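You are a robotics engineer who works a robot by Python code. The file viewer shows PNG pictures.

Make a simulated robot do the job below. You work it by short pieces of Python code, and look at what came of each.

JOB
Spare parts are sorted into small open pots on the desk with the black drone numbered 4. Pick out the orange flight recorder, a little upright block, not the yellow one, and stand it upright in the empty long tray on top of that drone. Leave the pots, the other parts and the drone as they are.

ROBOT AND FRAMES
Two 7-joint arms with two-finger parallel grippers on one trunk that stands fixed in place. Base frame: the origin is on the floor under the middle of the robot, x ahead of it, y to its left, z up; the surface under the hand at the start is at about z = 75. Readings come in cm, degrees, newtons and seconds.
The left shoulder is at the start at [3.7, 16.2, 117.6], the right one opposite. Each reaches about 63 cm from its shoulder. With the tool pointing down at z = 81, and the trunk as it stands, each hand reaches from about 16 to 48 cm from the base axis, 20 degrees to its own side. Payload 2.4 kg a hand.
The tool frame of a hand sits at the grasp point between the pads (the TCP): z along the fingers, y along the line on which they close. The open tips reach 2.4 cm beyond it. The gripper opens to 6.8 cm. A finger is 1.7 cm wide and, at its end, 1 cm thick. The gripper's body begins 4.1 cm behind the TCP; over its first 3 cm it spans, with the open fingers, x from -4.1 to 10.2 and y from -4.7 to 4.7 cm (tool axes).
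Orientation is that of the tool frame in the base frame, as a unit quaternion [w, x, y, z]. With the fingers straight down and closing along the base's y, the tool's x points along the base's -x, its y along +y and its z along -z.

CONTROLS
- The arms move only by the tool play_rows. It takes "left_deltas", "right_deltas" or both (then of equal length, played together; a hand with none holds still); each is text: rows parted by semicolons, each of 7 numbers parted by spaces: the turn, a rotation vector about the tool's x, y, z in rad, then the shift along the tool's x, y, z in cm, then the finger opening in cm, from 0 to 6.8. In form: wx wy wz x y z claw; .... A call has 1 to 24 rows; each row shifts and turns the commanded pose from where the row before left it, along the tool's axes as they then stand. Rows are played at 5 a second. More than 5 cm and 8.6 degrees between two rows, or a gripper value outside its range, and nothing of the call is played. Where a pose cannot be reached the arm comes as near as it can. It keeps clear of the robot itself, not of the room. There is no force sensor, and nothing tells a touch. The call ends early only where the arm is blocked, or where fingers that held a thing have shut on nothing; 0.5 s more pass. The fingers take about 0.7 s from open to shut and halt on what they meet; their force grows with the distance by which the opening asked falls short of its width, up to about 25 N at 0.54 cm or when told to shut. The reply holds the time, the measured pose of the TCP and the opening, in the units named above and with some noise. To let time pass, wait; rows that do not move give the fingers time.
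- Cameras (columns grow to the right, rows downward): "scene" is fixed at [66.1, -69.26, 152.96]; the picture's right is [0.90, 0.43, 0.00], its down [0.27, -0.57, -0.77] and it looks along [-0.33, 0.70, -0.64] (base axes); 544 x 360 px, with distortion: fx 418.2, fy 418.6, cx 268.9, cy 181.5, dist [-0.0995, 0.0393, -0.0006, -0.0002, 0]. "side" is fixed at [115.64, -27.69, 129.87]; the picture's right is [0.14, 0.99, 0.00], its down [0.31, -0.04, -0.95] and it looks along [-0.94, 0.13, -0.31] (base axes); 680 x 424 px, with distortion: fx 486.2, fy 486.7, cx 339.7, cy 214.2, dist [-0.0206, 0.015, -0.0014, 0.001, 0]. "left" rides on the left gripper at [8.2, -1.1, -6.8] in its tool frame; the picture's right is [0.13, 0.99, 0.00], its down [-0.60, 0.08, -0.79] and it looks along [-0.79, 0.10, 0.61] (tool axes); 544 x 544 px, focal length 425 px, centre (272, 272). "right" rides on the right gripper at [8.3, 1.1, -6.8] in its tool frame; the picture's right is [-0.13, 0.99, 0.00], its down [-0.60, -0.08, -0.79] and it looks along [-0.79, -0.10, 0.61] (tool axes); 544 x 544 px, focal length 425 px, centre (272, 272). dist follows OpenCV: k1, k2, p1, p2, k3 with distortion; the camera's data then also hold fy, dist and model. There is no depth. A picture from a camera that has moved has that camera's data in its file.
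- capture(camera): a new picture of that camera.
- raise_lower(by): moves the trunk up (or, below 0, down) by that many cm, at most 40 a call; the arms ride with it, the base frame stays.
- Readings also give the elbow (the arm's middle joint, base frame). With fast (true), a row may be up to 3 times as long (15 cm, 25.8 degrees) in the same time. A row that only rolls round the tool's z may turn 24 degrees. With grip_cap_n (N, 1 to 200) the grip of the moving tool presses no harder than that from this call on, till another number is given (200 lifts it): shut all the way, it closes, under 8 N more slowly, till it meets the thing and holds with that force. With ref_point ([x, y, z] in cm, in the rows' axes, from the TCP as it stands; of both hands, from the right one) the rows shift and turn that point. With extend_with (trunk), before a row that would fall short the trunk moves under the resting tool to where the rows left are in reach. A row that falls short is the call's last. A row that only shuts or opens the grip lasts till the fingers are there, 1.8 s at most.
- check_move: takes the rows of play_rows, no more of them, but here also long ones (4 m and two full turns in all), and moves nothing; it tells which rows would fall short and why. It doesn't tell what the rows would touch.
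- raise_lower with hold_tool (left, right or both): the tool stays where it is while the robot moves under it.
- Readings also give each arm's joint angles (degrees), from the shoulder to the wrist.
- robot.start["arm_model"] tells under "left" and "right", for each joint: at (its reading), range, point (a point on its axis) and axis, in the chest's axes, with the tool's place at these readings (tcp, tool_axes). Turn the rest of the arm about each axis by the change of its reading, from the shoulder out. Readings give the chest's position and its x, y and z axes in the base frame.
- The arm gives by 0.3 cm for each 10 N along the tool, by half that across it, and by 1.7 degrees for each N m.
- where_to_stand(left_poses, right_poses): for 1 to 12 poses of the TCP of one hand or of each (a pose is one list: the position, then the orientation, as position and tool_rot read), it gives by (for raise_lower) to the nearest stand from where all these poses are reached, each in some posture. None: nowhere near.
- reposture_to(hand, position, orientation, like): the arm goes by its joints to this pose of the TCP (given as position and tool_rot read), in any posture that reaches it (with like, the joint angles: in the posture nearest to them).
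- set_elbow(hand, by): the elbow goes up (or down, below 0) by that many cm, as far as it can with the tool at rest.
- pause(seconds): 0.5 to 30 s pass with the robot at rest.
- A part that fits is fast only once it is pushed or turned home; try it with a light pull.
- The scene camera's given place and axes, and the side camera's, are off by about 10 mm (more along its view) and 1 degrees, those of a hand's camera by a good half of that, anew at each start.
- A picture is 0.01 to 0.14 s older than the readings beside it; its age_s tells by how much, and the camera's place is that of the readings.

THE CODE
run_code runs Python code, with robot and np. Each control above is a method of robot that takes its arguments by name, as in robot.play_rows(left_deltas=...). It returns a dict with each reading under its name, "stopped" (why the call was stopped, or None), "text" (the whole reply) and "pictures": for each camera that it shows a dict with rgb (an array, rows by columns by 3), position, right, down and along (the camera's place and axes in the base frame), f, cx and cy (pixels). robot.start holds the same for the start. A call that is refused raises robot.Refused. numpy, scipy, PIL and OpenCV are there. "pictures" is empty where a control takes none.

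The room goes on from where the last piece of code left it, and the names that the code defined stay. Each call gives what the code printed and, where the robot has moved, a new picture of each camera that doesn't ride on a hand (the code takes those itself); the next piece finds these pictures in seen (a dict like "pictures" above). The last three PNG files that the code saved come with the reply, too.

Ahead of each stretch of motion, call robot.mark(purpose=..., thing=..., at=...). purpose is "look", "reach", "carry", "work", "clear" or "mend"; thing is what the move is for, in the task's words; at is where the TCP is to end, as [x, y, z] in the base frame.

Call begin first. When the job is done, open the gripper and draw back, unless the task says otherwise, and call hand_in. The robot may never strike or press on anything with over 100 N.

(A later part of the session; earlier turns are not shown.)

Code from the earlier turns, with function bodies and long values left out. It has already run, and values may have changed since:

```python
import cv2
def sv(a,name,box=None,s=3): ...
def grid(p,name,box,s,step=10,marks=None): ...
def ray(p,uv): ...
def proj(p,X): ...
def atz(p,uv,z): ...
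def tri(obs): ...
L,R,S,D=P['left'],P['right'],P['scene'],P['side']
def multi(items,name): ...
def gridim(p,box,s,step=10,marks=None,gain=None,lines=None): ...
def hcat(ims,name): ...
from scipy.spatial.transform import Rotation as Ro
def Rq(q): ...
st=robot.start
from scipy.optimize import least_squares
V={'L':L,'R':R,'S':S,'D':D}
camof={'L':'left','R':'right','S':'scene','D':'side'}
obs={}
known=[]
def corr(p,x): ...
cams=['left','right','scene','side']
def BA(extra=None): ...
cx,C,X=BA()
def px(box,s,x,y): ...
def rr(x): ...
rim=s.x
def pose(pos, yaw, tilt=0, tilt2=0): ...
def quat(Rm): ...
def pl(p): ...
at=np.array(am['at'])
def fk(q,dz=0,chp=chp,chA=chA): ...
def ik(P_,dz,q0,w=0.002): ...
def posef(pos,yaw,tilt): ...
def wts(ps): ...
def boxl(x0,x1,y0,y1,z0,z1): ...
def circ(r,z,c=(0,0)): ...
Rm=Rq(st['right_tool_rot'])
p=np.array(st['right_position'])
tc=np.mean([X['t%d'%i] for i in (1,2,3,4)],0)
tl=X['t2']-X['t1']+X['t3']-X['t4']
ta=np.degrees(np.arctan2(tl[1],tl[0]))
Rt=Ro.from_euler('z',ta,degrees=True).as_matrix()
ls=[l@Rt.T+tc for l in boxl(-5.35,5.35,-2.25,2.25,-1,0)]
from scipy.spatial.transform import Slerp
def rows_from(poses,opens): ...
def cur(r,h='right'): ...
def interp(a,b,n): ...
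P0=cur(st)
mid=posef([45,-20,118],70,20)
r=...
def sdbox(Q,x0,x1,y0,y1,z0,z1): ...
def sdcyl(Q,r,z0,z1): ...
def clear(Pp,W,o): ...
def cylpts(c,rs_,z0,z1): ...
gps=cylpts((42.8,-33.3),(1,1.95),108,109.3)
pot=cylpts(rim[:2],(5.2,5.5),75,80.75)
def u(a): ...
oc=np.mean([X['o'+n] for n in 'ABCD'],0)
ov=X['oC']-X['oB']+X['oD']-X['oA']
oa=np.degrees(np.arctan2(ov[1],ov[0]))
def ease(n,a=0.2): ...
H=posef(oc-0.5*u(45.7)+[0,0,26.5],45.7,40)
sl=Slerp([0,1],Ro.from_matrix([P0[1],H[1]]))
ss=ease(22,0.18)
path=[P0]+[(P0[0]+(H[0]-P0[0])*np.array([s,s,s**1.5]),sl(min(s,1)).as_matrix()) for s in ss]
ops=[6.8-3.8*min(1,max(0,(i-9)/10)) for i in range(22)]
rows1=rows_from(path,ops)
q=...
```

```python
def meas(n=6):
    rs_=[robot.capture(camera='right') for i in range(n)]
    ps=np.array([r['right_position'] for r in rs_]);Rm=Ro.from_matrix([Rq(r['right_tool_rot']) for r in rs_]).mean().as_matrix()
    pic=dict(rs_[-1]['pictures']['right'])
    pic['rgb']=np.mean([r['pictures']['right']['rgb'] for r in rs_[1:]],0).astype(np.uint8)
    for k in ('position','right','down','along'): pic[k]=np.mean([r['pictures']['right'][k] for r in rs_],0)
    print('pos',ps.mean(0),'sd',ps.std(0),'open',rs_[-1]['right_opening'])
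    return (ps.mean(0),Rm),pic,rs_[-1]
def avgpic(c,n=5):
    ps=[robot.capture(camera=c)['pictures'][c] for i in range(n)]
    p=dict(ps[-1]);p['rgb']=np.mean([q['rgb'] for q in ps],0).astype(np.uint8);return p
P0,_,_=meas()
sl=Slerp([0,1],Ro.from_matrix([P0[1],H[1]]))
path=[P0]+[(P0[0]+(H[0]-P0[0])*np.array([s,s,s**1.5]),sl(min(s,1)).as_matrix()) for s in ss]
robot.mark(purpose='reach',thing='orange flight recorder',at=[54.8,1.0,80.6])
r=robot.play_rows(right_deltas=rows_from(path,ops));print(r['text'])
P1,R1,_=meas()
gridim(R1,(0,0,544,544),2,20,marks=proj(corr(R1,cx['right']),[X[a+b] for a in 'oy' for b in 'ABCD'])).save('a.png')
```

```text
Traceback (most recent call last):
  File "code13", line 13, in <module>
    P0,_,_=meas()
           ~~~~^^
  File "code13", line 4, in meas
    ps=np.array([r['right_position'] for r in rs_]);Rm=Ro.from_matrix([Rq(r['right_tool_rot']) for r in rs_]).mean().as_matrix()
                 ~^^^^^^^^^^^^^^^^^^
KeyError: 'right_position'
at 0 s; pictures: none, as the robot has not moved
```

```python
for i in range(4):
    r=robot.capture(camera='right');print(list(r.keys()),r['text'][:200],r['pictures']['right']['position'],r['pictures']['right']['along'])
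print(P0[0]+P0[1]@[8.3,1.1,-6.8], fk(at)[0]+fk(at)[1]@[8.3,1.1,-6.8])
```

```text
['stopped', 'text', 'taken', 'pictures'] taken [ 29.03 -25.   126.94] [ 0.79 -0.1  -0.61]
['stopped', 'text', 'taken', 'pictures'] taken [ 29.03 -25.   126.94] [ 0.79 -0.1  -0.61]
['stopped', 'text', 'taken', 'pictures'] taken [ 29.03 -25.   126.94] [ 0.79 -0.1  -0.61]
['stopped', 'text', 'taken', 'pictures'] taken [ 29.03 -25.   126.94] [ 0.79 -0.1  -0.61]
[ 28.84 -24.98 127.08] [ 28.21 -24.72 127.3 ]
at 0 s; pictures: none, as the robot has not moved
```

```python
robot.mark(purpose='reach',thing='orange flight recorder',at=[54.8,1.0,80.6])
r1=robot.play_rows(right_deltas=rows1);print(r1['text'])
R1=avgpic('right');S1=avgpic('scene');D1=avgpic('side')
print(H[0],quat(H[1]),R1['position'],cur(r1)[0]+cur(r1)[1]@[8.3,1.1,-6.8])
gridim(R1,(0,0,544,544),2,20,marks=proj(corr(R1,cx['right']),[X[a+b] for a in 'oy' for b in 'ABCD'])).save('a.png')
```

```text
time_s: 5.0
left_position: [36.66, 6.48, 119.9]
left_tool_rot: [-0.002, -0.001, 1.0, 0.001]
left_opening: 6.81
left_joint angles: [115.2, 22.3, -75.1, 79.5, -73.3, 115.3, -116.4]
left_elbow: [24.92, 22.84, 126.84]
right_position: [55.07, 1.14, 108.06]
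right_tool_rot: [-0.131, 0.866, 0.365, 0.317]
right_opening: 3.01
right_joint angles: [107.6, 7.8, -114.1, 46.7, -55.3, 44.4, -15.4]
right_elbow: [27.31, -17.0, 122.47]
right joints allow a turn about the tool's z of: [200.0, -160.0]
trunk travel left (down, up): [-39.0, 46.0]
chest position: [2.37, 0.03, 117.69]
chest axes: [[0.9973, 0.0, -0.0734], [0.0, 1.0, -0.0002], [0.0734, 0.0002, 0.9973]]
[ 54.77   1.05 108.02] [-0.13281323338036866, 0.865949894183226, 0.3649013597173198, 0.3151799858486619] [ 57.16   1.88 118.37] [ 57.2    1.81 118.61]
at 5 s; pictures: scene, side, a.png
```

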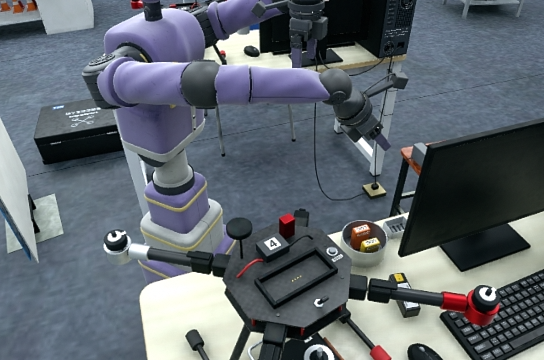

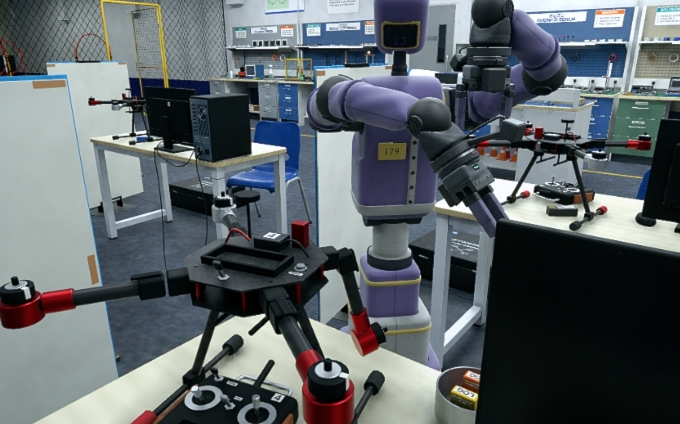

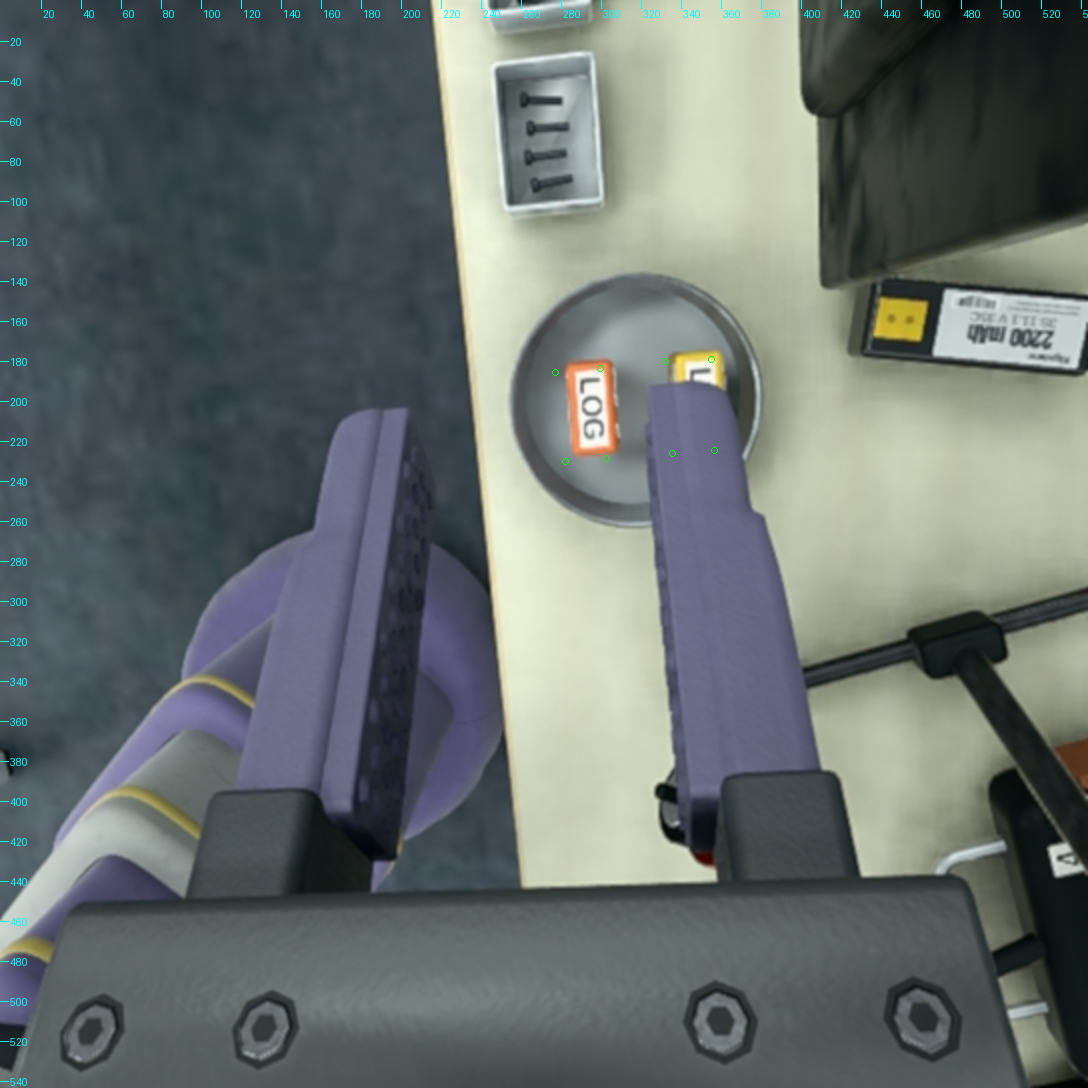

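```python
m=tri([(corr(R1,cx['right']),(328,396)),(C['D'],(386,329))]);print(m)
print([clear(posef([55,1.1,z],45.7,40),m[0][None],3) for z in (88,84,80.6)])
r2=robot.raise_lower(by=-20);print(r2['text'])
R2=avgpic('right');S2=avgpic('scene');D2=avgpic('side');L2=avgpic('left')
print(R2['position'],cur(r2)[0]+cur(r2)[1]@[8.3,1.1,-6.8])
gridim(R2,(0,0,544,544),2,20,marks=proj(corr(R2,cx['right']),[X[a+b] for a in 'oy' for b in 'ABCD'])).save('a.png')
gridim(L2,(0,0,544,544),2,20,marks=proj(corr(L2,cx['left']),[X[a+b] for a in 'oy' for b in 'ABCD'])).save('b.png')
```

```text
(array([ 45.51, -11.15,  85.34]), [0.02, 0.02])
[('blk', 9.41), ('wr', 7.47), ('wr', 5.32)]
time_s: 8.0
left_position: [36.55, 6.46, 100.03]
left_tool_rot: [-0.001, 0.0, 1.0, 0.001]
left_opening: 6.81
left_joint angles: [123.3, 25.5, -73.2, 89.4, -68.6, 115.2, -108.3]
left_elbow: [27.27, 24.62, 106.62]
right_position: [54.91, 1.25, 88.2]
right_tool_rot: [-0.13, 0.867, 0.364, 0.314]
right_opening: 3.01
right_joint angles: [111.2, 17.7, -98.5, 66.2, -81.3, 49.0, 2.8]
right_elbow: [30.04, -20.93, 100.92]
trunk travel left (down, up): [-19.0, 66.0]
chest position: [5.47, 0.08, 97.59]
chest axes: [[0.9799, 0.0, -0.1993], [0.0, 1.0, -0.0002], [0.1993, 0.0002, 0.9799]]
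[57.    1.85 98.57] [57.1   1.95 98.74]
at 8 s; pictures: scene, side, a.png, b.png
```

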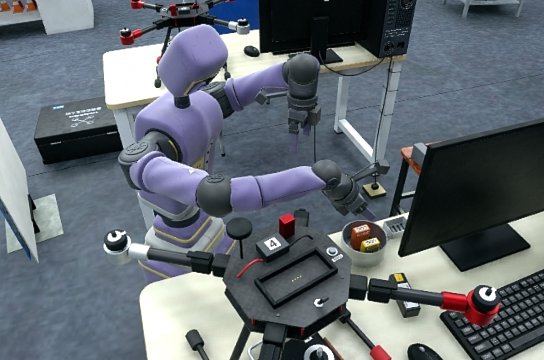

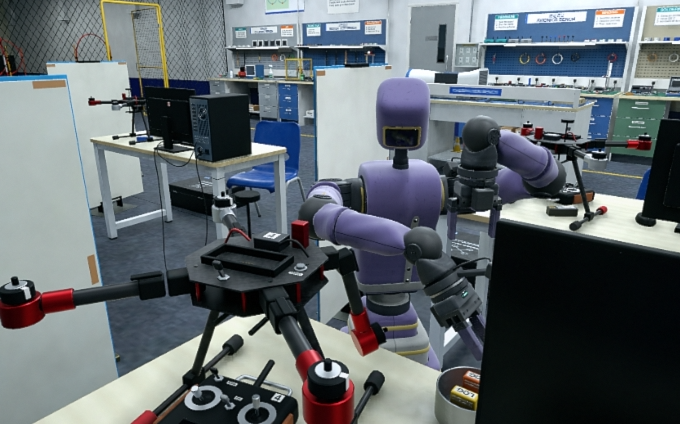

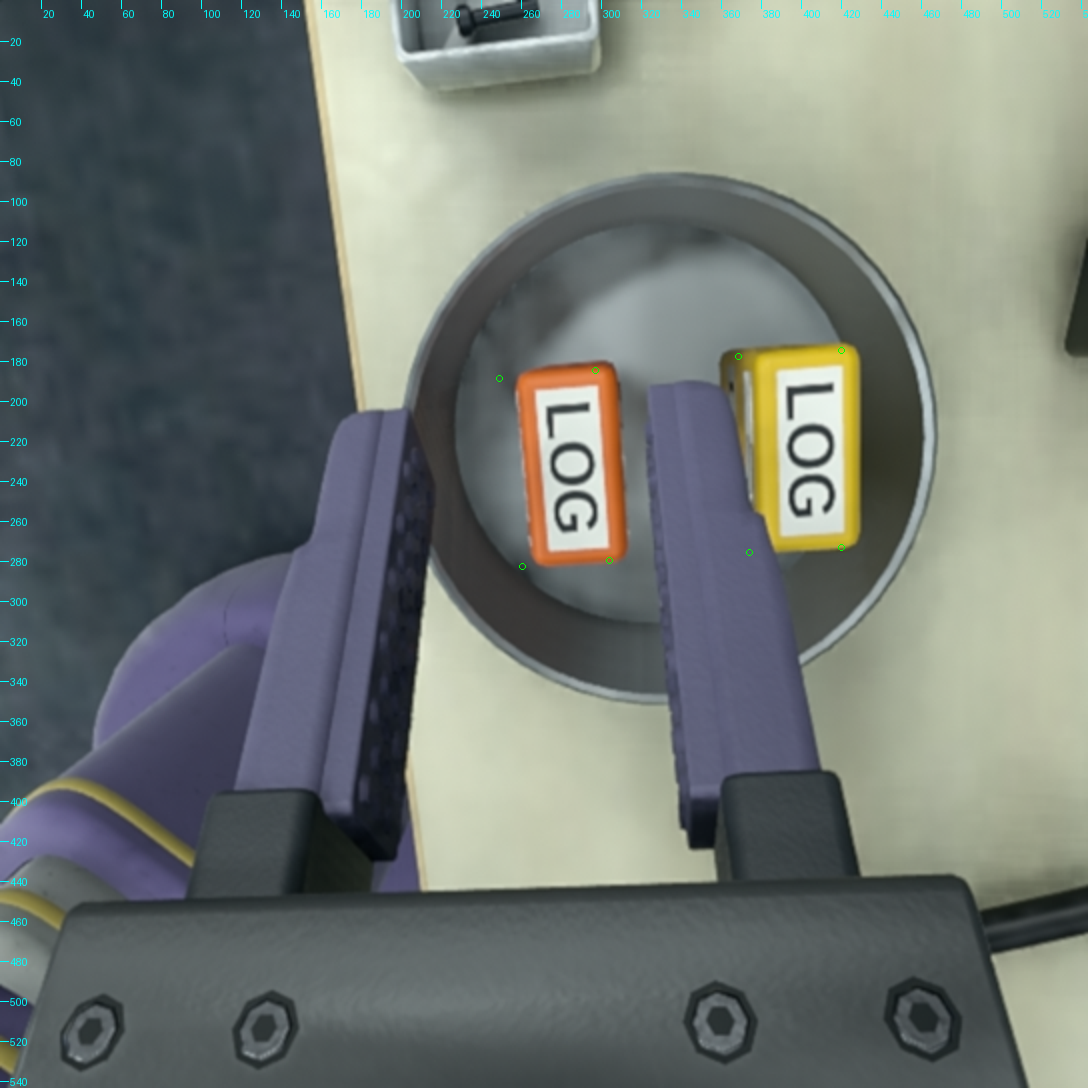

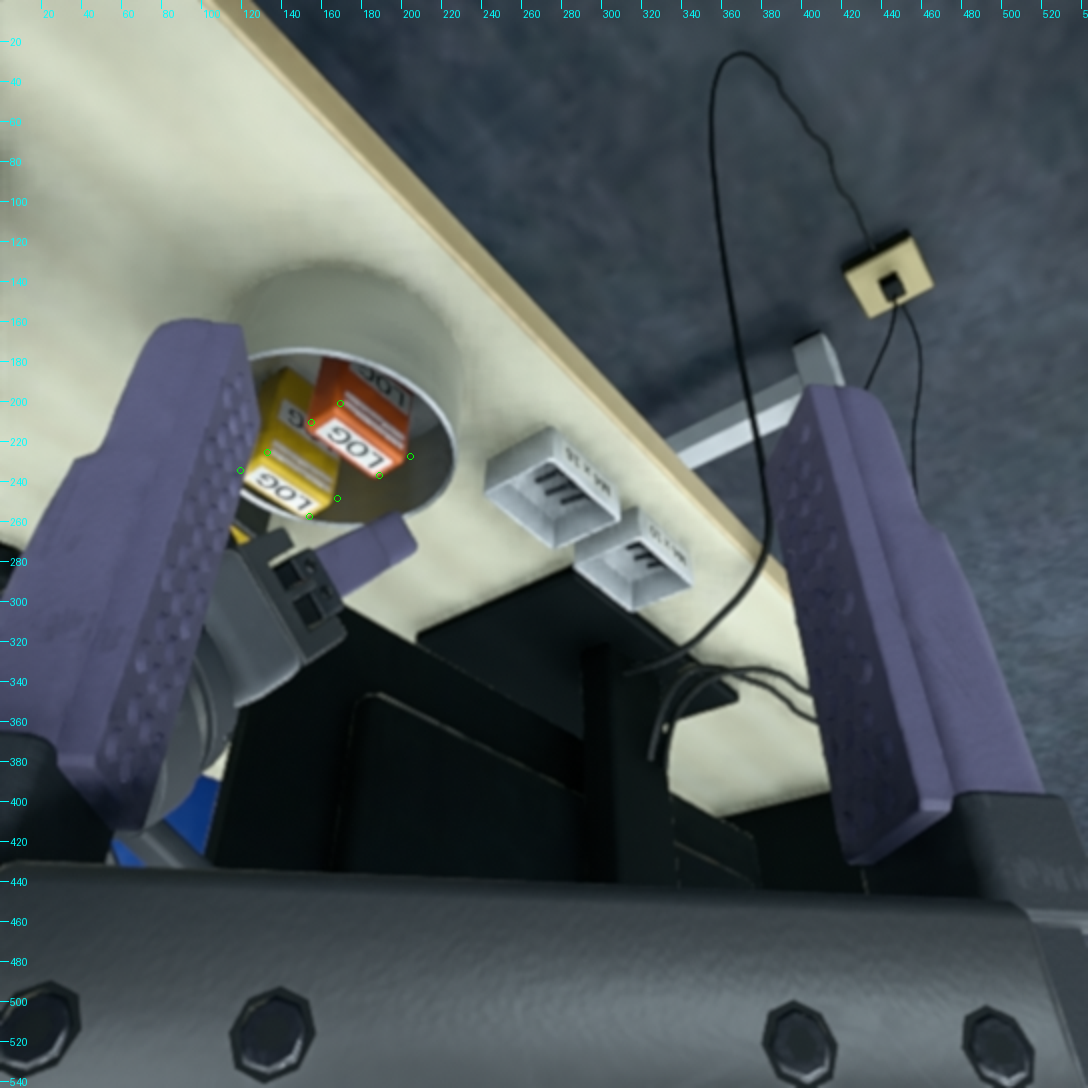

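```python
gridim(R2,(150,150,450,300),5,10).save('a.png')
hcat([gridim(R1,(270,165,370,240),6,10),gridim(R1,(420,130,490,190),6,10),gridim(L2,(115,170,215,265),6,10)],'b.png')
def quad(p,box,th):
    a=p['rgb'][box[1]:box[3],box[0]:box[2],2].astype(np.float32)
    s=8;a=cv2.resize(a,None,fx=s,fy=s,interpolation=cv2.INTER_CUBIC)
    cs,_=cv2.findContours((a>th).astype(np.uint8),cv2.RETR_EXTERNAL,cv2.CHAIN_APPROX_NONE)
    c=max(cs,key=cv2.contourArea)
    ap=cv2.approxPolyDP(cv2.convexHull(c),0.04*cv2.arcLength(cv2.convexHull(c),True),True)[:,0].astype(float)
    c=c[:,0].astype(float);ls=[]
    for i in range(len(ap)):
        a_,b_=ap[i],ap[(i+1)%len(ap)];d=b_-a_;Ln=np.linalg.norm(d);d/=Ln;n=np.array([-d[1],d[0]])
        t=(c-a_)@d;m=(t>.15*Ln)&(t<.85*Ln)&(np.abs((c-a_)@n)<12)
        mu=c[m].mean(0);n=np.linalg.svd(c[m]-mu)[2][1];ls.append((n,n@mu))
    o=np.array([np.linalg.solve([ls[i-1][0],ls[i][0]],[ls[i-1][1],ls[i][1]]) for i in range(len(ls))])
    return (o+.5)/s-.5+box[:2]
print(quad(R2,(262,186,310,280),150));print(quad(R2,(383,177,426,272),150));print(quad(R1,(284,181,307,226),150))
hcat([gridim(R,(90,190,170,270),5,10,gain=.7),gridim(R,(380,170,460,250),5,10,gain=.7),gridim(R2,(100,370,210,440),4,10,gain=.7),gridim(R2,(320,370,430,440),4,10,gain=.7)],'c.png')
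```

```text
[[298.48 192.12]
 [303.99 273.3 ]
 [274.04 275.22]
 [266.99 194.74]]
[[420.69 182.07]
 [421.79 265.69]
 [389.99 267.68]
 [387.76 184.84]]
[[301.98 183.45]
 [304.43 222.52]
 [289.7  224.37]
 [286.63 185.36]]
at 8 s; pictures: a.png, b.png, c.png
```

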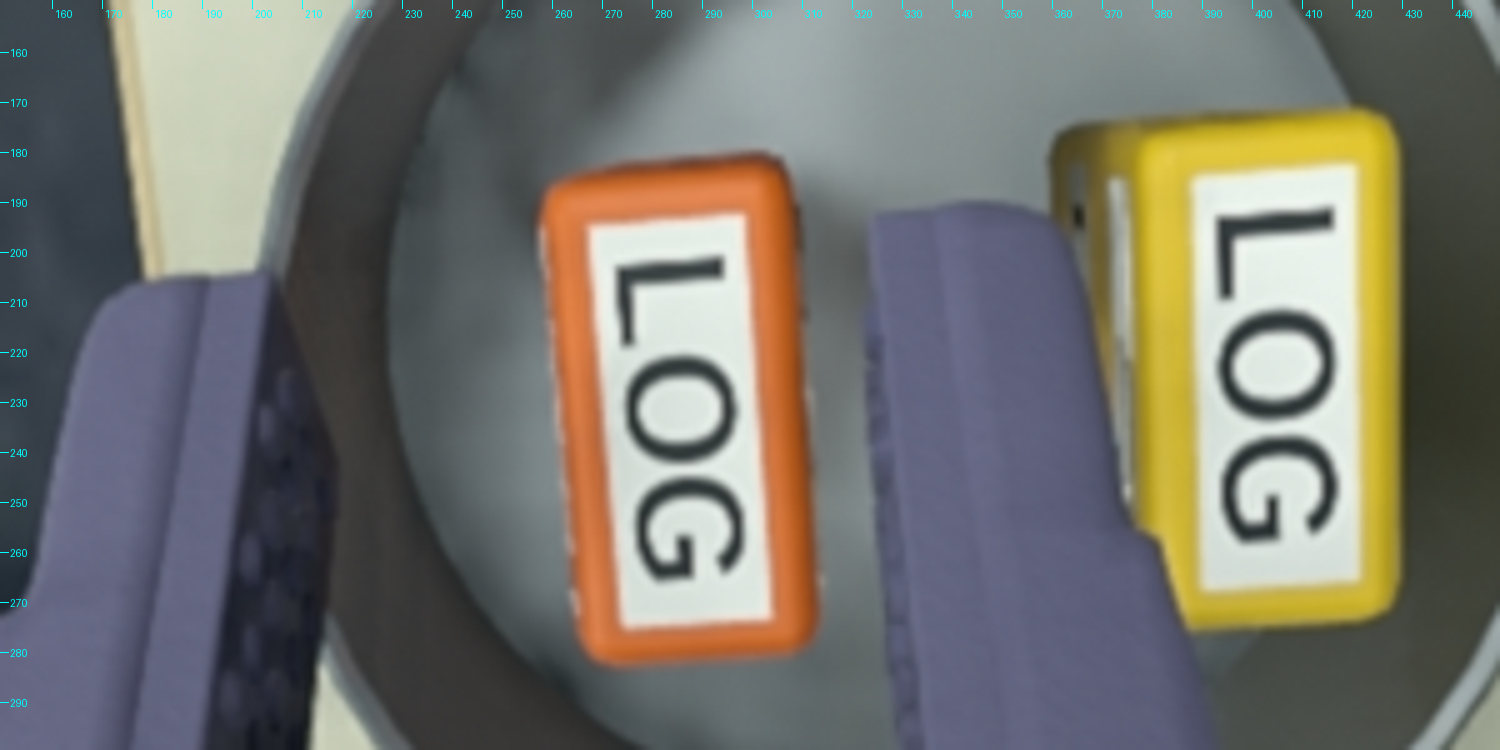

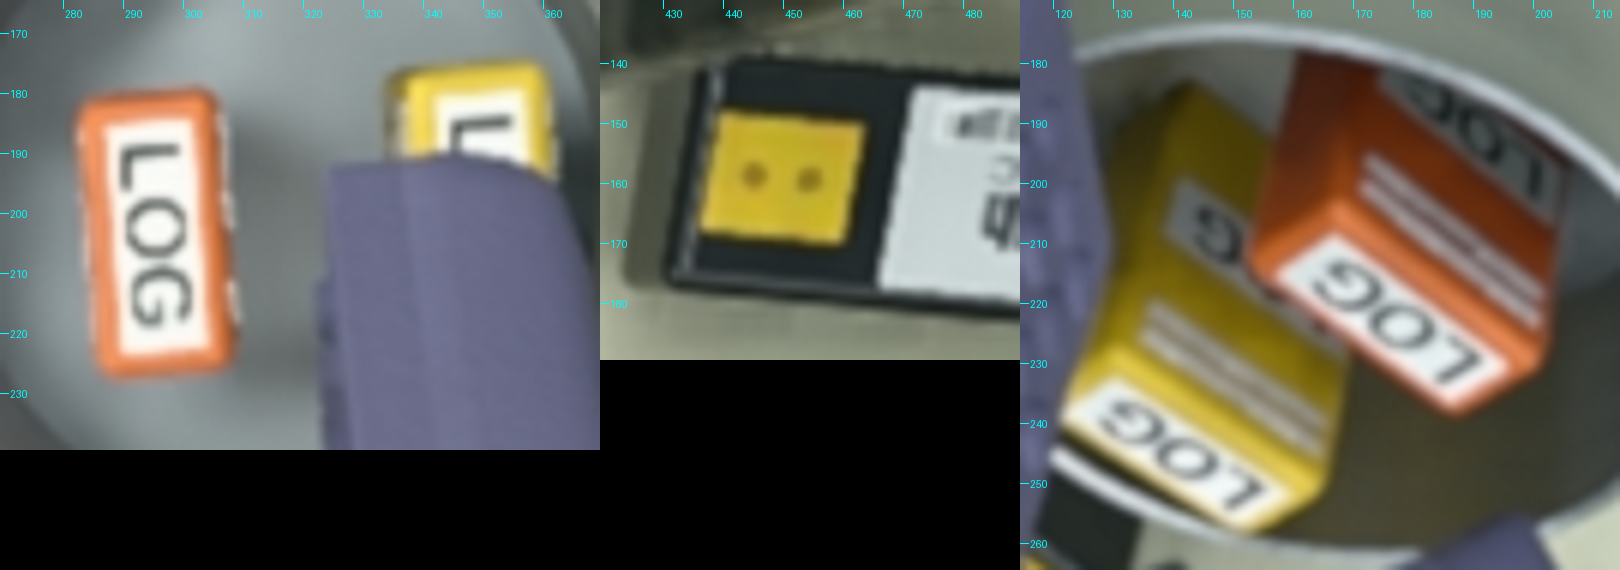

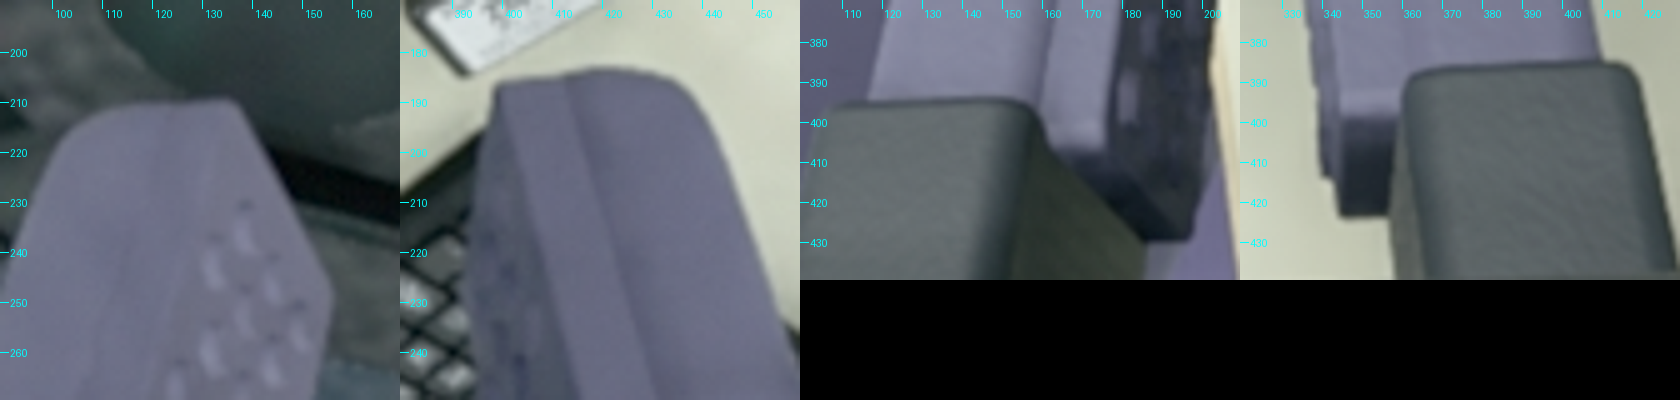

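```python
def M_(p): 
    U,_,Vt=np.linalg.svd(np.c_[p['right'],p['down'],p['along']]);return U@Vt
Mc=Ro.from_matrix([cur(r_)[1].T@M_(p) for r_,p in ((st,R),(r1,R1),(r2,R2))]).mean().as_matrix()
tcam=np.array([8.25,1.08,-6.77])
CT=dict(position=tcam,right=Mc[:,0],down=Mc[:,1],along=Mc[:,2],f=R['f'],cx=272.,cy=272.)
def toolof(p):
    Rm=M_(p)@Mc.T;return np.array(p['position'])-Rm@tcam,Rm
V.update(R1=R1,R2=R2,L2=L2);camof.update(R1='right',R2='right',L2='left')
obs['lC']=dict(R2=(266.99,194.74),R1=(286.63,185.36),L2=(196.5,229.8),L=(216.5,98.8))
obs['lD']=dict(R2=(298.48,192.12),R1=(301.98,183.45),L2=(186.7,236),L=(208.8,105.3))
obs['lA']=dict(R2=(303.99,273.3),R1=(304.43,222.52),L2=(156.5,214.8),L=(187.7,84),R=(533,65.7))
obs['lB']=dict(R2=(274.04,275.22),R1=(289.7,224.37),L2=(166.7,208.2),L=(195.7,77.3))
obs['mC']=dict(R2=(387.76,184.84),R1=(341.8,180.5),L2=(159.7,251.7),R=(515.5,103.7),L=(187.7,121.3))
obs['mD']=dict(R2=(420.69,182.07),R1=(357.7,178.7),L2=(150.5,257),R=(506,111.7),L=(180.7,127.3))
obs['mB']=dict(R2=(389.99,267.68),L2=(130.8,232.5),R=(501.5,89),L=(166.7,101.5))
obs['bat']['R1']=(449.7,158.9);obs['bl1']['R1']=(465.7,177.5);obs['bl2']['R1']=(471.5,143.8)
fing=[(0,-1,6.81,(137,209)),(0,1,6.81,(398.5,186.3)),(0,-1,3.01,(203.5,203.5)),(0,1,3.01,(324,192.3)),
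      (1,-1,6.81,(156.5,249)),(1,1,6.81,(391.5,228)),(1,-1,3.01,(217,243)),
      (2,-1,3.01,(175.5,405.5)),(2,1,3.01,(344.5,396.5)),(3,-1,3.01,(197.5,429.5)),(3,1,3.01,(344.5,423.5))]
def BA2():
    names=list(obs);hv=[k for k in V if camof[k] in('left','right')]
    X0=np.array([tri([(V[k],uv) for k,uv in obs[n].items()])[0] for n in names]);n0=24+6*len(hv)
    def Cs(x):
        C={k:corr(V[k],x[6*cams.index(camof[k]):][:6]) for k in V}
        for i,k in enumerate(hv): C[k]=corr(C[k],x[24+6*i:][:6])
        return C
    def fres(x):
        a,z0,b,z1,dl=x[n0:n0+5];ct=corr(CT,x[6:12])
        Q=[[(a,-a,b,-b)[t],s*(o/2+dl),(z0,z0,z1,z1)[t]] for t,s,o,uv in fing]
        return proj(ct,Q)-np.array([f[3] for f in fing])
    def res(x):
        C=Cs(x);X=x[n0+5:].reshape(-1,3);r=[]
        for k in V:
            idx=[i for i,n in enumerate(names) if k in obs[n]]
            if idx: r+=list(((proj(C[k],X[idx])-np.array([obs[names[i]][k] for i in idx]))/0.5).ravel())
        for Xk,o in known:
            for k,uv in o.items(): r+=list((proj(C[k],Xk)[0]-uv)/1.0)
        for i,c in enumerate(cams):
            f=0.55 if i<2 else 1
            r+=list(x[6*i:6*i+3]/np.radians(0.7*f))+list(x[6*i+3:6*i+6]/(np.array([.7,.7,1.2])*f))
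        for i in range(len(hv)): r+=list(x[24+6*i:][:3]/np.radians(0.15))+list(x[27+6*i:][:3]/0.1)
        r+=list(fres(x).ravel()/1.0)+list((x[n0:n0+5]-[.75,2.35,.85,-3,0.05])/[.1,.07,.15,.5,.07])
        return np.array(r)
    s=least_squares(res,np.r_[np.zeros(n0),.75,2.35,.85,-3,.05,X0.ravel()],loss='soft_l1',f_scale=2,x_scale='jac')
    cx={c:s.x[6*i:6*i+6] for i,c in enumerate(cams)}
    for c in cams: print(c,np.degrees(cx[c][:3]),cx[c][3:])
    for i,k in enumerate(hv): print(k,np.degrees(s.x[24+6*i:][:3]),s.x[27+6*i:][:3])
    print('finger',s.x[n0:n0+5],fres(s.x).ravel())
    C=Cs(s.x);X=dict(zip(names,s.x[n0+5:].reshape(-1,3)))
    for n in names: print(n,X[n],{k:round(float(np.linalg.norm(proj(C[k],X[n])[0]-uv)),1) for k,uv in obs[n].items()})
    return cx,C,X
cx,C,X=BA2()
T2=toolof(R2);print('tool',T2[0],quat(T2[1]))
c2=corr(R2,cx['right']);zt=np.mean([X['l'+n][2] for n in 'ABCD'])
lab=np.array([atz(c2,obs['l'+n]['R2'],zt) for n in 'ABCD']);print(lab,lab.mean(0))
v=lab[2]-lab[1]+lab[3]-lab[0];print('angle',np.degrees(np.arctan2(v[1],v[0])))
print('width',np.linalg.norm(atz(c2,(261,234),zt-.2)-atz(c2,(311,231),zt-.2)),'len',np.linalg.norm(atz(c2,(282,182.5),zt-.2)-atz(c2,(289,281.7),zt-.2)))
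```

```text
left [-0.03 -0.06 -0.19] [ 0.17 -0.03  0.86]
right [-0.31  0.1  -0.17] [ 0.13 -0.74  0.14]
scene [-0.34 -0.91  0.26] [ 0.03 -0.34 -1.86]
side [-0.06 -0.18 -0.17] [-0.98  0.21 -0.51]
L [-0.07 -0.05 -0.05] [-0.01  0.02 -0.01]
R [ 0.01  0.09 -0.01] [ 0.05 -0.03 -0.02]
R1 [-0.08 -0.05  0.03] [-0.02  0.05  0.06]
R2 [ 0.02  0.02 -0.04] [ 0.02 -0.03 -0.09]
L2 [0.06 0.04 0.02] [ 0.02 -0.02  0.03]
finger [ 0.82  2.33  0.78 -3.18  0.12] [-0.59  0.88 -0.9  -0.74  0.17  0.11 -0.16  0.13  0.11 -0.95  0.02  0.52  0.39 -0.    0.23 -0.97  0.66  0.56 -0.26 -0.09 -0.07  0.36]
oA [54.59 -0.67 81.43] {'L': 0.2, 'S': 0.0, 'R': 0.5, 'D': 0.6}
yA [57.83 -3.93 81.5 ] {'L': 0.2, 'S': 0.4, 'R': 0.5, 'D': 0.3}
oB [53.32  0.59 81.48] {'L': 0.2, 'S': 0.2, 'D': 0.3}
yB [56.57 -2.65 81.47] {'L': 0.3, 'S': 0.4, 'R': 0.5, 'D': 0.5}
oC [55.93  3.36 81.54] {'L': 0.0, 'S': 0.1}
yC [59.24  0.12 81.43] {'L': 0.0, 'S': 0.1, 'R': 0.0}
oD [57.26  2.03 81.58] {'L': 0.0, 'S': 0.1}
yD [60.53 -1.23 81.6 ] {'L': 0.4, 'S': 0.2, 'R': 0.2, 'D': 0.2}
bat [66.82 -6.57 78.3 ] {'L': 0.2, 'R': 0.1, 'S': 0.1, 'R1': 0.1}
bl1 [66.6  -8.74 78.28] {'L': 0.4, 'R': 0.1, 'S': 1.8, 'R1': 0.3}
bl2 [68.95 -7.12 78.09] {'L': 0.1, 'R': 0.1, 'S': 0.4, 'R1': 0.2}
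41 [ 45.28 -30.11 103.78] {'R': 0.1, 'S': 0.2, 'D': 0.2}
42 [ 46.29 -28.35 103.77] {'R': 0.1, 'S': 0.1, 'D': 0.3}
43 [ 48.14 -29.4  103.78] {'R': 0.1, 'S': 0.4, 'D': 0.4}
44 [ 47.07 -31.17 103.76] {'R': 0.3, 'S': 0.1, 'D': 0.6}
red [ 47.31 -25.47 105.81] {'R': 0.1, 'S': 0.0, 'D': 0.1}
btn [ 55.56 -25.94 102.6 ] {'R': 0.2, 'S': 0.4, 'D': 0.4}
nut [ 57.1  -36.05 102.24] {'R': 0.1, 'S': 0.1, 'D': 0.2}
pins [ 52.44 -33.24 101.98] {'R': 0.4, 'S': 0.1, 'D': 0.8}
t1 [ 47.01 -36.8  102.88] {'S': 0.1, 'D': 0.1}
t2 [ 53.09 -26.77 102.97] {'S': 0.2, 'D': 0.2, 'R': 0.0}
t3 [ 57.81 -29.57 103.01] {'S': 0.3, 'D': 0.7, 'R': 0.4}
t4 [ 51.79 -39.63 102.96] {'S': 0.1, 'D': 0.1}
lC [56.01  2.86 81.5 ] {'R2': 0.1, 'R1': 0.2, 'L2': 0.1, 'L': 0.1}
lD [56.9   1.99 81.51] {'R2': 0.3, 'R1': 0.6, 'L2': 0.4, 'L': 0.1}
lA [54.6  -0.3  81.62] {'R2': 0.1, 'R1': 0.2, 'L2': 0.7, 'L': 0.1, 'R': 1.0}
lB [53.72  0.55 81.58] {'R2': 0.3, 'R1': 0.7, 'L2': 0.2, 'L': 0.2}
mC [59.29 -0.43 81.49] {'R2': 0.1, 'R1': 0.6, 'L2': 0.5, 'R': 1.2, 'L': 0.2}
mD [60.16 -1.29 81.53] {'R2': 0.2, 'R1': 0.5, 'L2': 0.4, 'R': 0.9, 'L': 0.4}
mB [57.01 -2.7  81.59] {'R2': 0.1, 'L2': 0.5, 'R': 0.2, 'L': 0.2}
tool [54.85  1.16 88.08] [-0.1308583828433358, 0.8665951672071528, 0.3645215713936152, 0.3146631910496739]
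[[54.54 -0.3  81.55]
 [53.68  0.56 81.55]
 [55.96  2.85 81.55]
 [56.83  1.98 81.55]] [55.25  1.27 81.55]
angle 44.932058760443454
width 2.0065965079123598 len 4.000931431862752
at 8 s; pictures: none, as the robot has not moved
```

```python
rp=np.array([atz(c2,(x/2-.5,y/2-.5),80.75) for x,y in [(670,177),(830,236),(931,420),(880,590),(650,698),(520,660),(440,565),(412,400),(480,262)]])
s=least_squares(lambda x:np.linalg.norm(rp[:,:2]-x[:2],axis=1)-x[2],[56,0,5]);print(s.x,s.fun)
pot=cylpts(s.x[:2],(s.x[2]-.12,s.x[2]+.12),75,80.8)
bc=lab.mean(0)
G=posef(bc-0.5*u(45)+0.07*u(-45)+[0,0,-.95],45,40)
print(G[0],clear(G,pot,3.1))
def line(a,b,n,lat=1.0,acc=0.3):
    sl=Slerp([0,1],Ro.from_matrix([a[1],b[1]]));o=[]
    for s in ease(n,acc):
        sl_=min(1,s/lat);o.append((a[0]+(b[0]-a[0])*np.array([sl_,sl_,s]),sl(sl_).as_matrix()))
    return o
path=[T2]+line(T2,G,8,0.4)
rows=rows_from(path,[3.0]*8)
ck=robot.check_move(right_deltas=rows)['text'];print(ck)
if 'every row' in ck and clear(G,pot,3.1)[1]>0.2:
    robot.mark(purpose='reach',thing='orange flight recorder',at=[float(v) for v in G[0]])
    r3=robot.play_rows(right_deltas=rows);print(r3['text'])
    R3=avgpic('right');L3=avgpic('left')
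    gridim(R3,(0,0,544,544),2,20).save('a.png');gridim(L3,(80,100,280,300),5,20).save('b.png')
```

```text
[56.54  0.01  5.31] [ 0.05 -0.07  0.01  0.02 -0.02  0.07 -0.06 -0.02  0.03]
[54.95  0.87 80.6 ] ('fing', 0.26)
every row is in reach
time_s: 10.5
left_position: [36.6, 6.51, 99.95]
left_tool_rot: [-0.002, 0.0, 1.0, 0.001]
left_opening: 6.81
left_joint angles: [123.2, 25.5, -73.2, 89.4, -68.6, 115.2, -108.3]
left_elbow: [27.27, 24.62, 106.62]
right_position: [54.68, 0.89, 80.57]
right_tool_rot: [-0.13, 0.867, 0.361, 0.318]
right_opening: 3.01
right_joint angles: [102.8, 18.5, -102.5, 67.9, -88.1, 39.2, 5.6]
right_elbow: [30.15, -21.54, 97.55]
right joints allow a turn about the tool's z of: [170.0, -170.0]
trunk travel left (down, up): [-19.0, 66.0]
chest position: [5.48, 0.07, 97.58]
chest axes: [[0.9799, 0.0, -0.1994], [0.0, 1.0, -0.0001], [0.1994, 0.0001, 0.9799]]
at 11 s; pictures: scene, side, a.png, b.png
```

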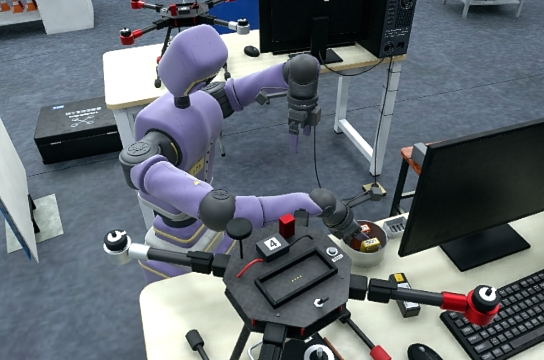

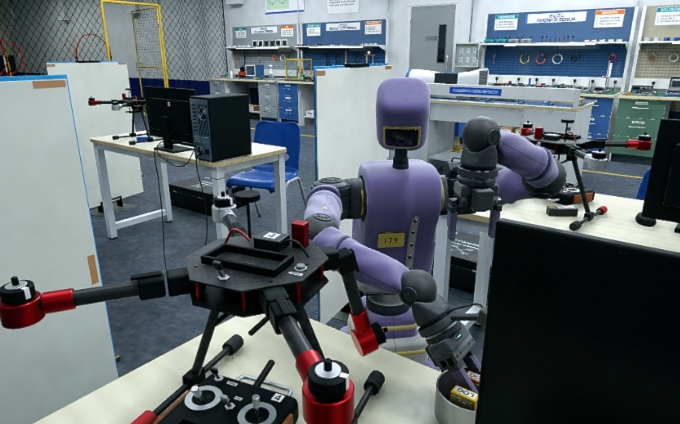

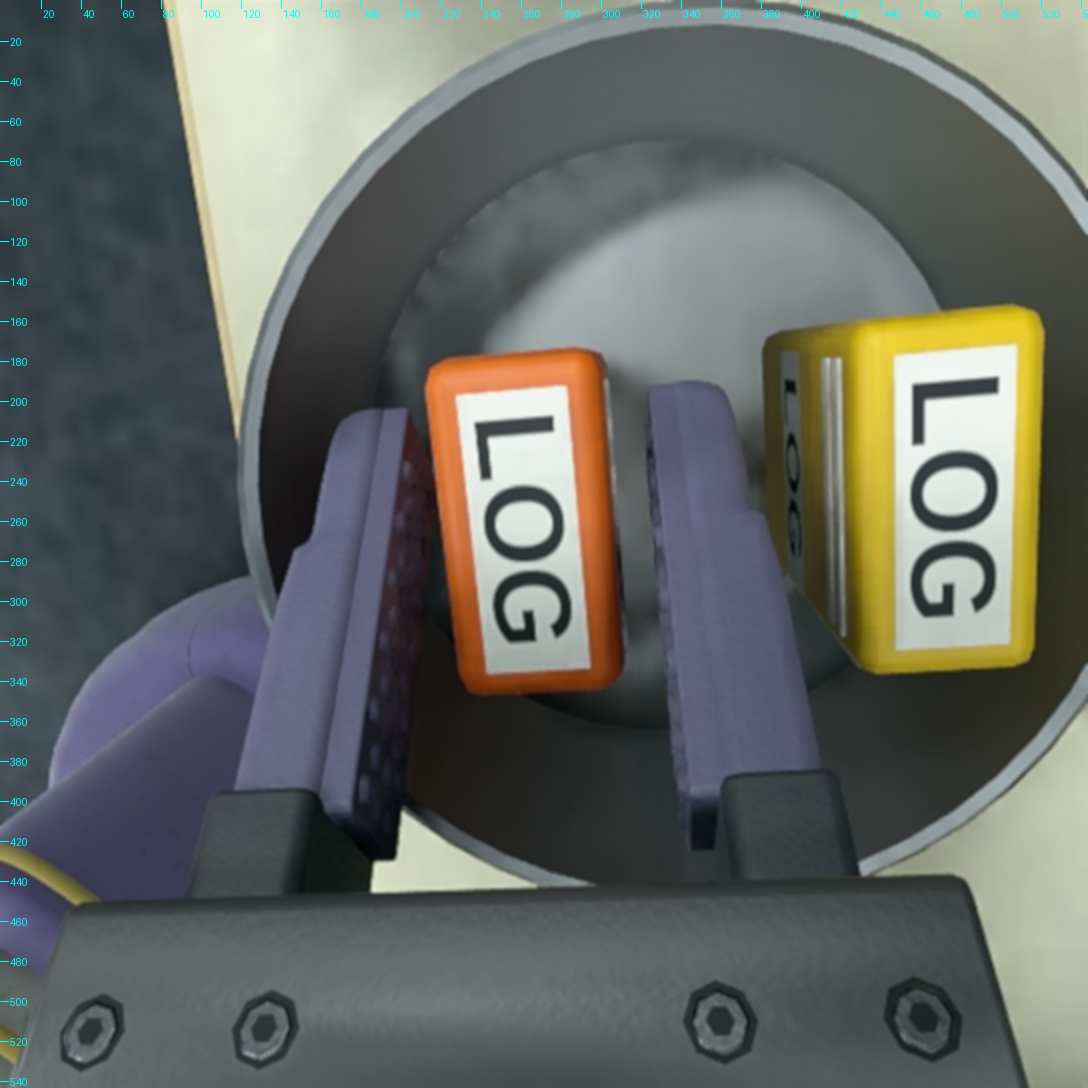

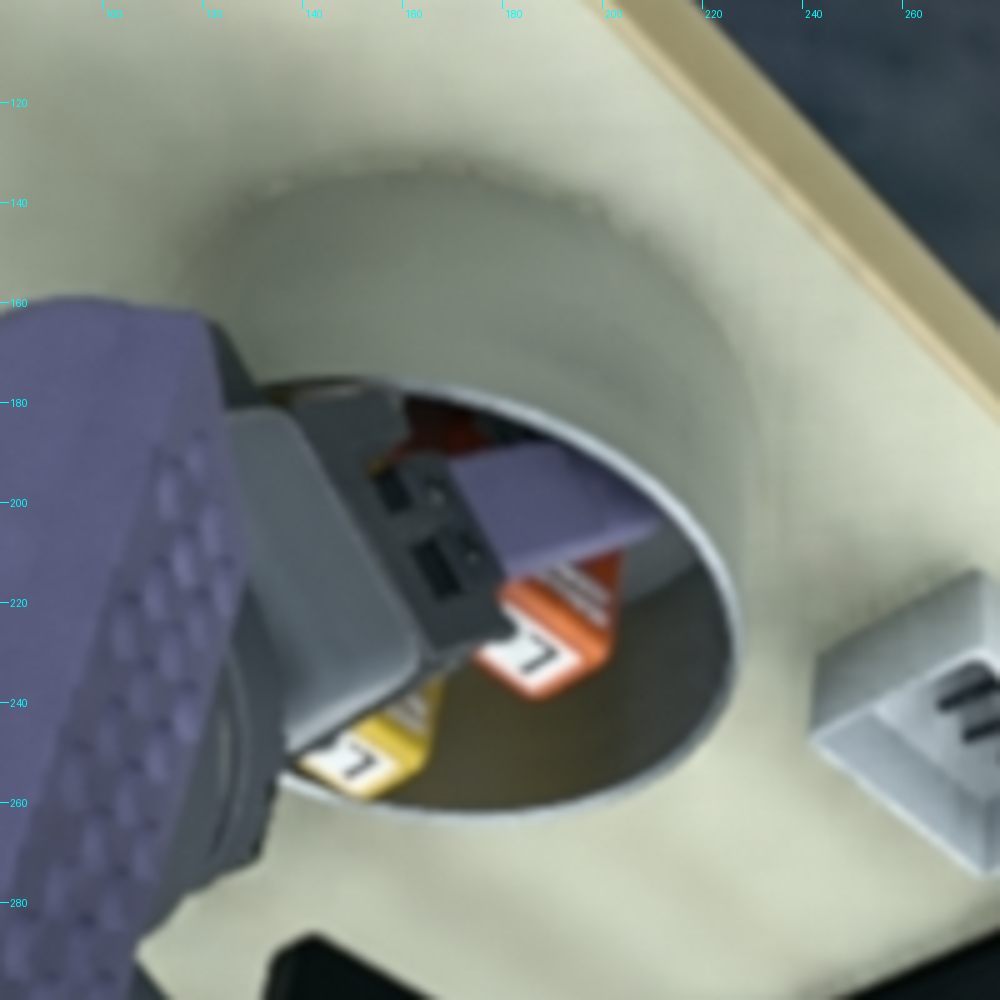

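```python
q3=quad(R3,(220,183,302,345),150);print(q3)
robot.mark(purpose='reach',thing='orange flight recorder',at=[float(v) for v in G[0]])
r4=robot.play_rows(right_deltas='0 0 0 0 0 0 0',grip_cap_n=18);print(r4['text'])
R4=avgpic('right');q4=quad(R4,(220,183,305,345),170);print(q4)
gridim(R4,(0,0,544,544),2,20).save('a.png')
```

```text
[[283.2  191.84]
 [294.26 332.72]
 [243.36 335.6 ]
 [226.82 196.92]]
time_s: 11.5
left_position: [36.61, 6.52, 99.94]
left_tool_rot: [-0.002, 0.0, 1.0, 0.001]
left_opening: 6.81
left_joint angles: [123.2, 25.5, -73.2, 89.4, -68.6, 115.2, -108.3]
left_elbow: [27.53, 24.12, 106.38]
right_position: [54.8, 0.94, 80.72]
right_tool_rot: [-0.133, 0.867, 0.361, 0.317]
right_opening: 1.99
right_joint angles: [102.7, 18.2, -102.3, 67.3, -87.6, 39.5, 5.1]
right_elbow: [30.24, -21.19, 97.63]
right joints allow a turn about the tool's z of: [170.0, -170.0]
trunk travel left (down, up): [-19.0, 66.0]
chest position: [5.49, 0.08, 97.58]
chest axes: [[0.9799, 0.0, -0.1996], [0.0, 1.0, -0.0002], [0.1996, 0.0002, 0.9799]]
code17:14: RuntimeWarning: Mean of empty slice.
  mu=c[m].mean(0);n=np.linalg.svd(c[m]-mu)[2][1];ls.append((n,n@mu))
numpy/_core/_methods.py:136: RuntimeWarning: invalid value encountered in divide
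  ret = um.true_divide(
Traceback (most recent call last):
  File "code20", line 5, in <module>
    R4=avgpic('right');q4=quad(R4,(220,183,305,345),170);print(q4)
                          ~~~~^^^^^^^^^^^^^^^^^^^^^^^^^^
  File "code17", line 15, in quad
    o=np.array([np.linalg.solve([ls[i-1][0],ls[i][0]],[ls[i-1][1],ls[i][1]]) for i in range(len(ls))])
                ~~~~~~~~~~~~~~~^^^^^^^^^^^^^^^^^^^^^^^^^^^^^^^^^^^^^^^^^^^^^
numpy.linalg.LinAlgError: Singular matrix
at 12 s; pictures: scene, side
```

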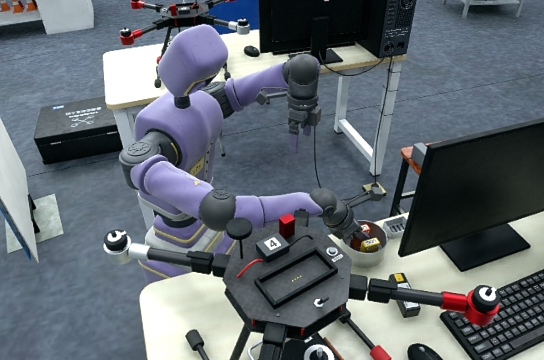

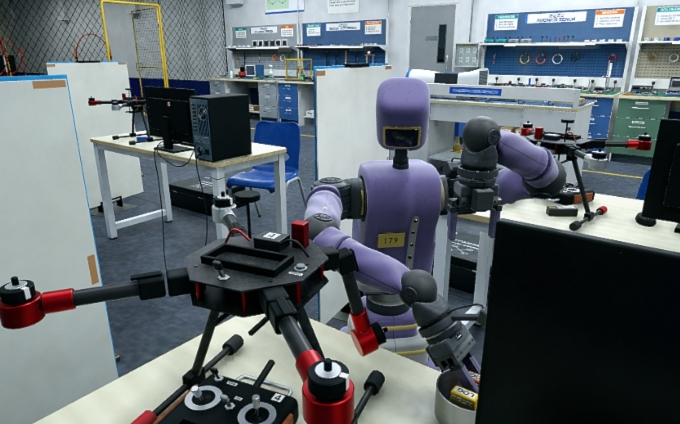

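```python
q4=quad(R4,(220,183,300,345),140);print(q4)
gridim(R4,(0,0,544,544),2,20).save('a.png')
T3=toolof(R3);T4=toolof(R4);print(T3[0],T4[0])
def ang(T):
    z=T[1][:,2];y=T[1][:,1]
    return np.degrees([np.arctan2(y[0],-y[1]),np.arccos(-z[2]),np.arcsin(y[2])])
print(ang(T3),ang(T4))
ct=corr(CT,cx['right'])
def inhand(q,Rm):
    # label corners (D,A,B,C) on a level plane, scaled by the known label size
    ds=[Rm@ray(ct,uv)[1] for uv in q];Q=np.array([d/-d[2] for d in ds])
    k=(np.linalg.norm(lab[0]-lab[2])+np.linalg.norm(lab[1]-lab[3]))/(np.linalg.norm(Q[0]-Q[2])+np.linalg.norm(Q[1]-Q[3]))
    Q=Q*k+Rm@ct['position'];v=Q[0]-Q[1]+Q[3]-Q[2]
    return Q.mean(0),np.degrees(np.arctan2(v[1],v[0]))
print(inhand(q3,G[1]),inhand(q4,G[1]))
tc=np.mean([X['t%d'%i] for i in (1,2,3,4)],0)
g=tri([(C['R'],(144,186)),(C['S'],(238.5,226.5)),(C['D'],(246,194))]);print(g,tc)
print('gps r',np.linalg.norm(atz(C['S'],(225.5,228),109)-atz(C['S'],(251.7,228),109))/2)
gps=cylpts(g[0][:2],(1,1.95),108,109.3)
for yaw in (28,31,33,35):
    o=[]
    for s_ in (0,1,1.5,2,2.5):
        T=posef(tc+s_*u(59)-.5*u(yaw)+[0,0,4.1],yaw,40)
        o.append((s_,clear(T,gps,3.2),round(float(np.linalg.norm(T[0]+[0,0,3]-16.6*T[1][:,2]-[3.75,-16.1,117.6])),1)))
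    print(yaw,o)
```

```text
[[280.71 193.38]
 [291.53 329.01]
 [   nan    nan]
 [   nan    nan]]
[54.79  0.8  80.54] [54.9   0.87 80.66]
[45.14 40.26  0.26] [45.17 40.04  0.03]
(array([0.54, 0.45, 0.88]), np.float64(44.77848535524517)) (array([nan, nan, nan]), np.float64(nan))
(array([ 42.84, -33.34, 109.18]), [0.05, 0.07, 0.04]) [ 52.43 -33.19 102.95]
gps r 1.9698464612615951
28 [(0, ('blk', 0.81), 45.1), (1, ('blk', 0.68), 45.1), (1.5, ('blk', 0.74), 45.1), (2, ('blk', 0.86), 45.2), (2.5, ('blk', 1.04), 45.2)]
31 [(0, ('body', 1.17), 45.6), (1, ('blk', 0.99), 45.6), (1.5, ('blk', 0.99), 45.6), (2, ('blk', 1.06), 45.6), (2.5, ('blk', 1.18), 45.7)]
33 [(0, ('body', 1.17), 45.9), (1, ('blk', 1.21), 45.9), (1.5, ('blk', 1.19), 46.0), (2, ('blk', 1.23), 46.0), (2.5, ('blk', 1.32), 46.0)]
35 [(0, ('body', 1.18), 46.3), (1, ('blk', 1.46), 46.3), (1.5, ('blk', 1.41), 46.3), (2, ('blk', 1.42), 46.3), (2.5, ('blk', 1.49), 46.4)]
at 12 s; pictures: a.png
```

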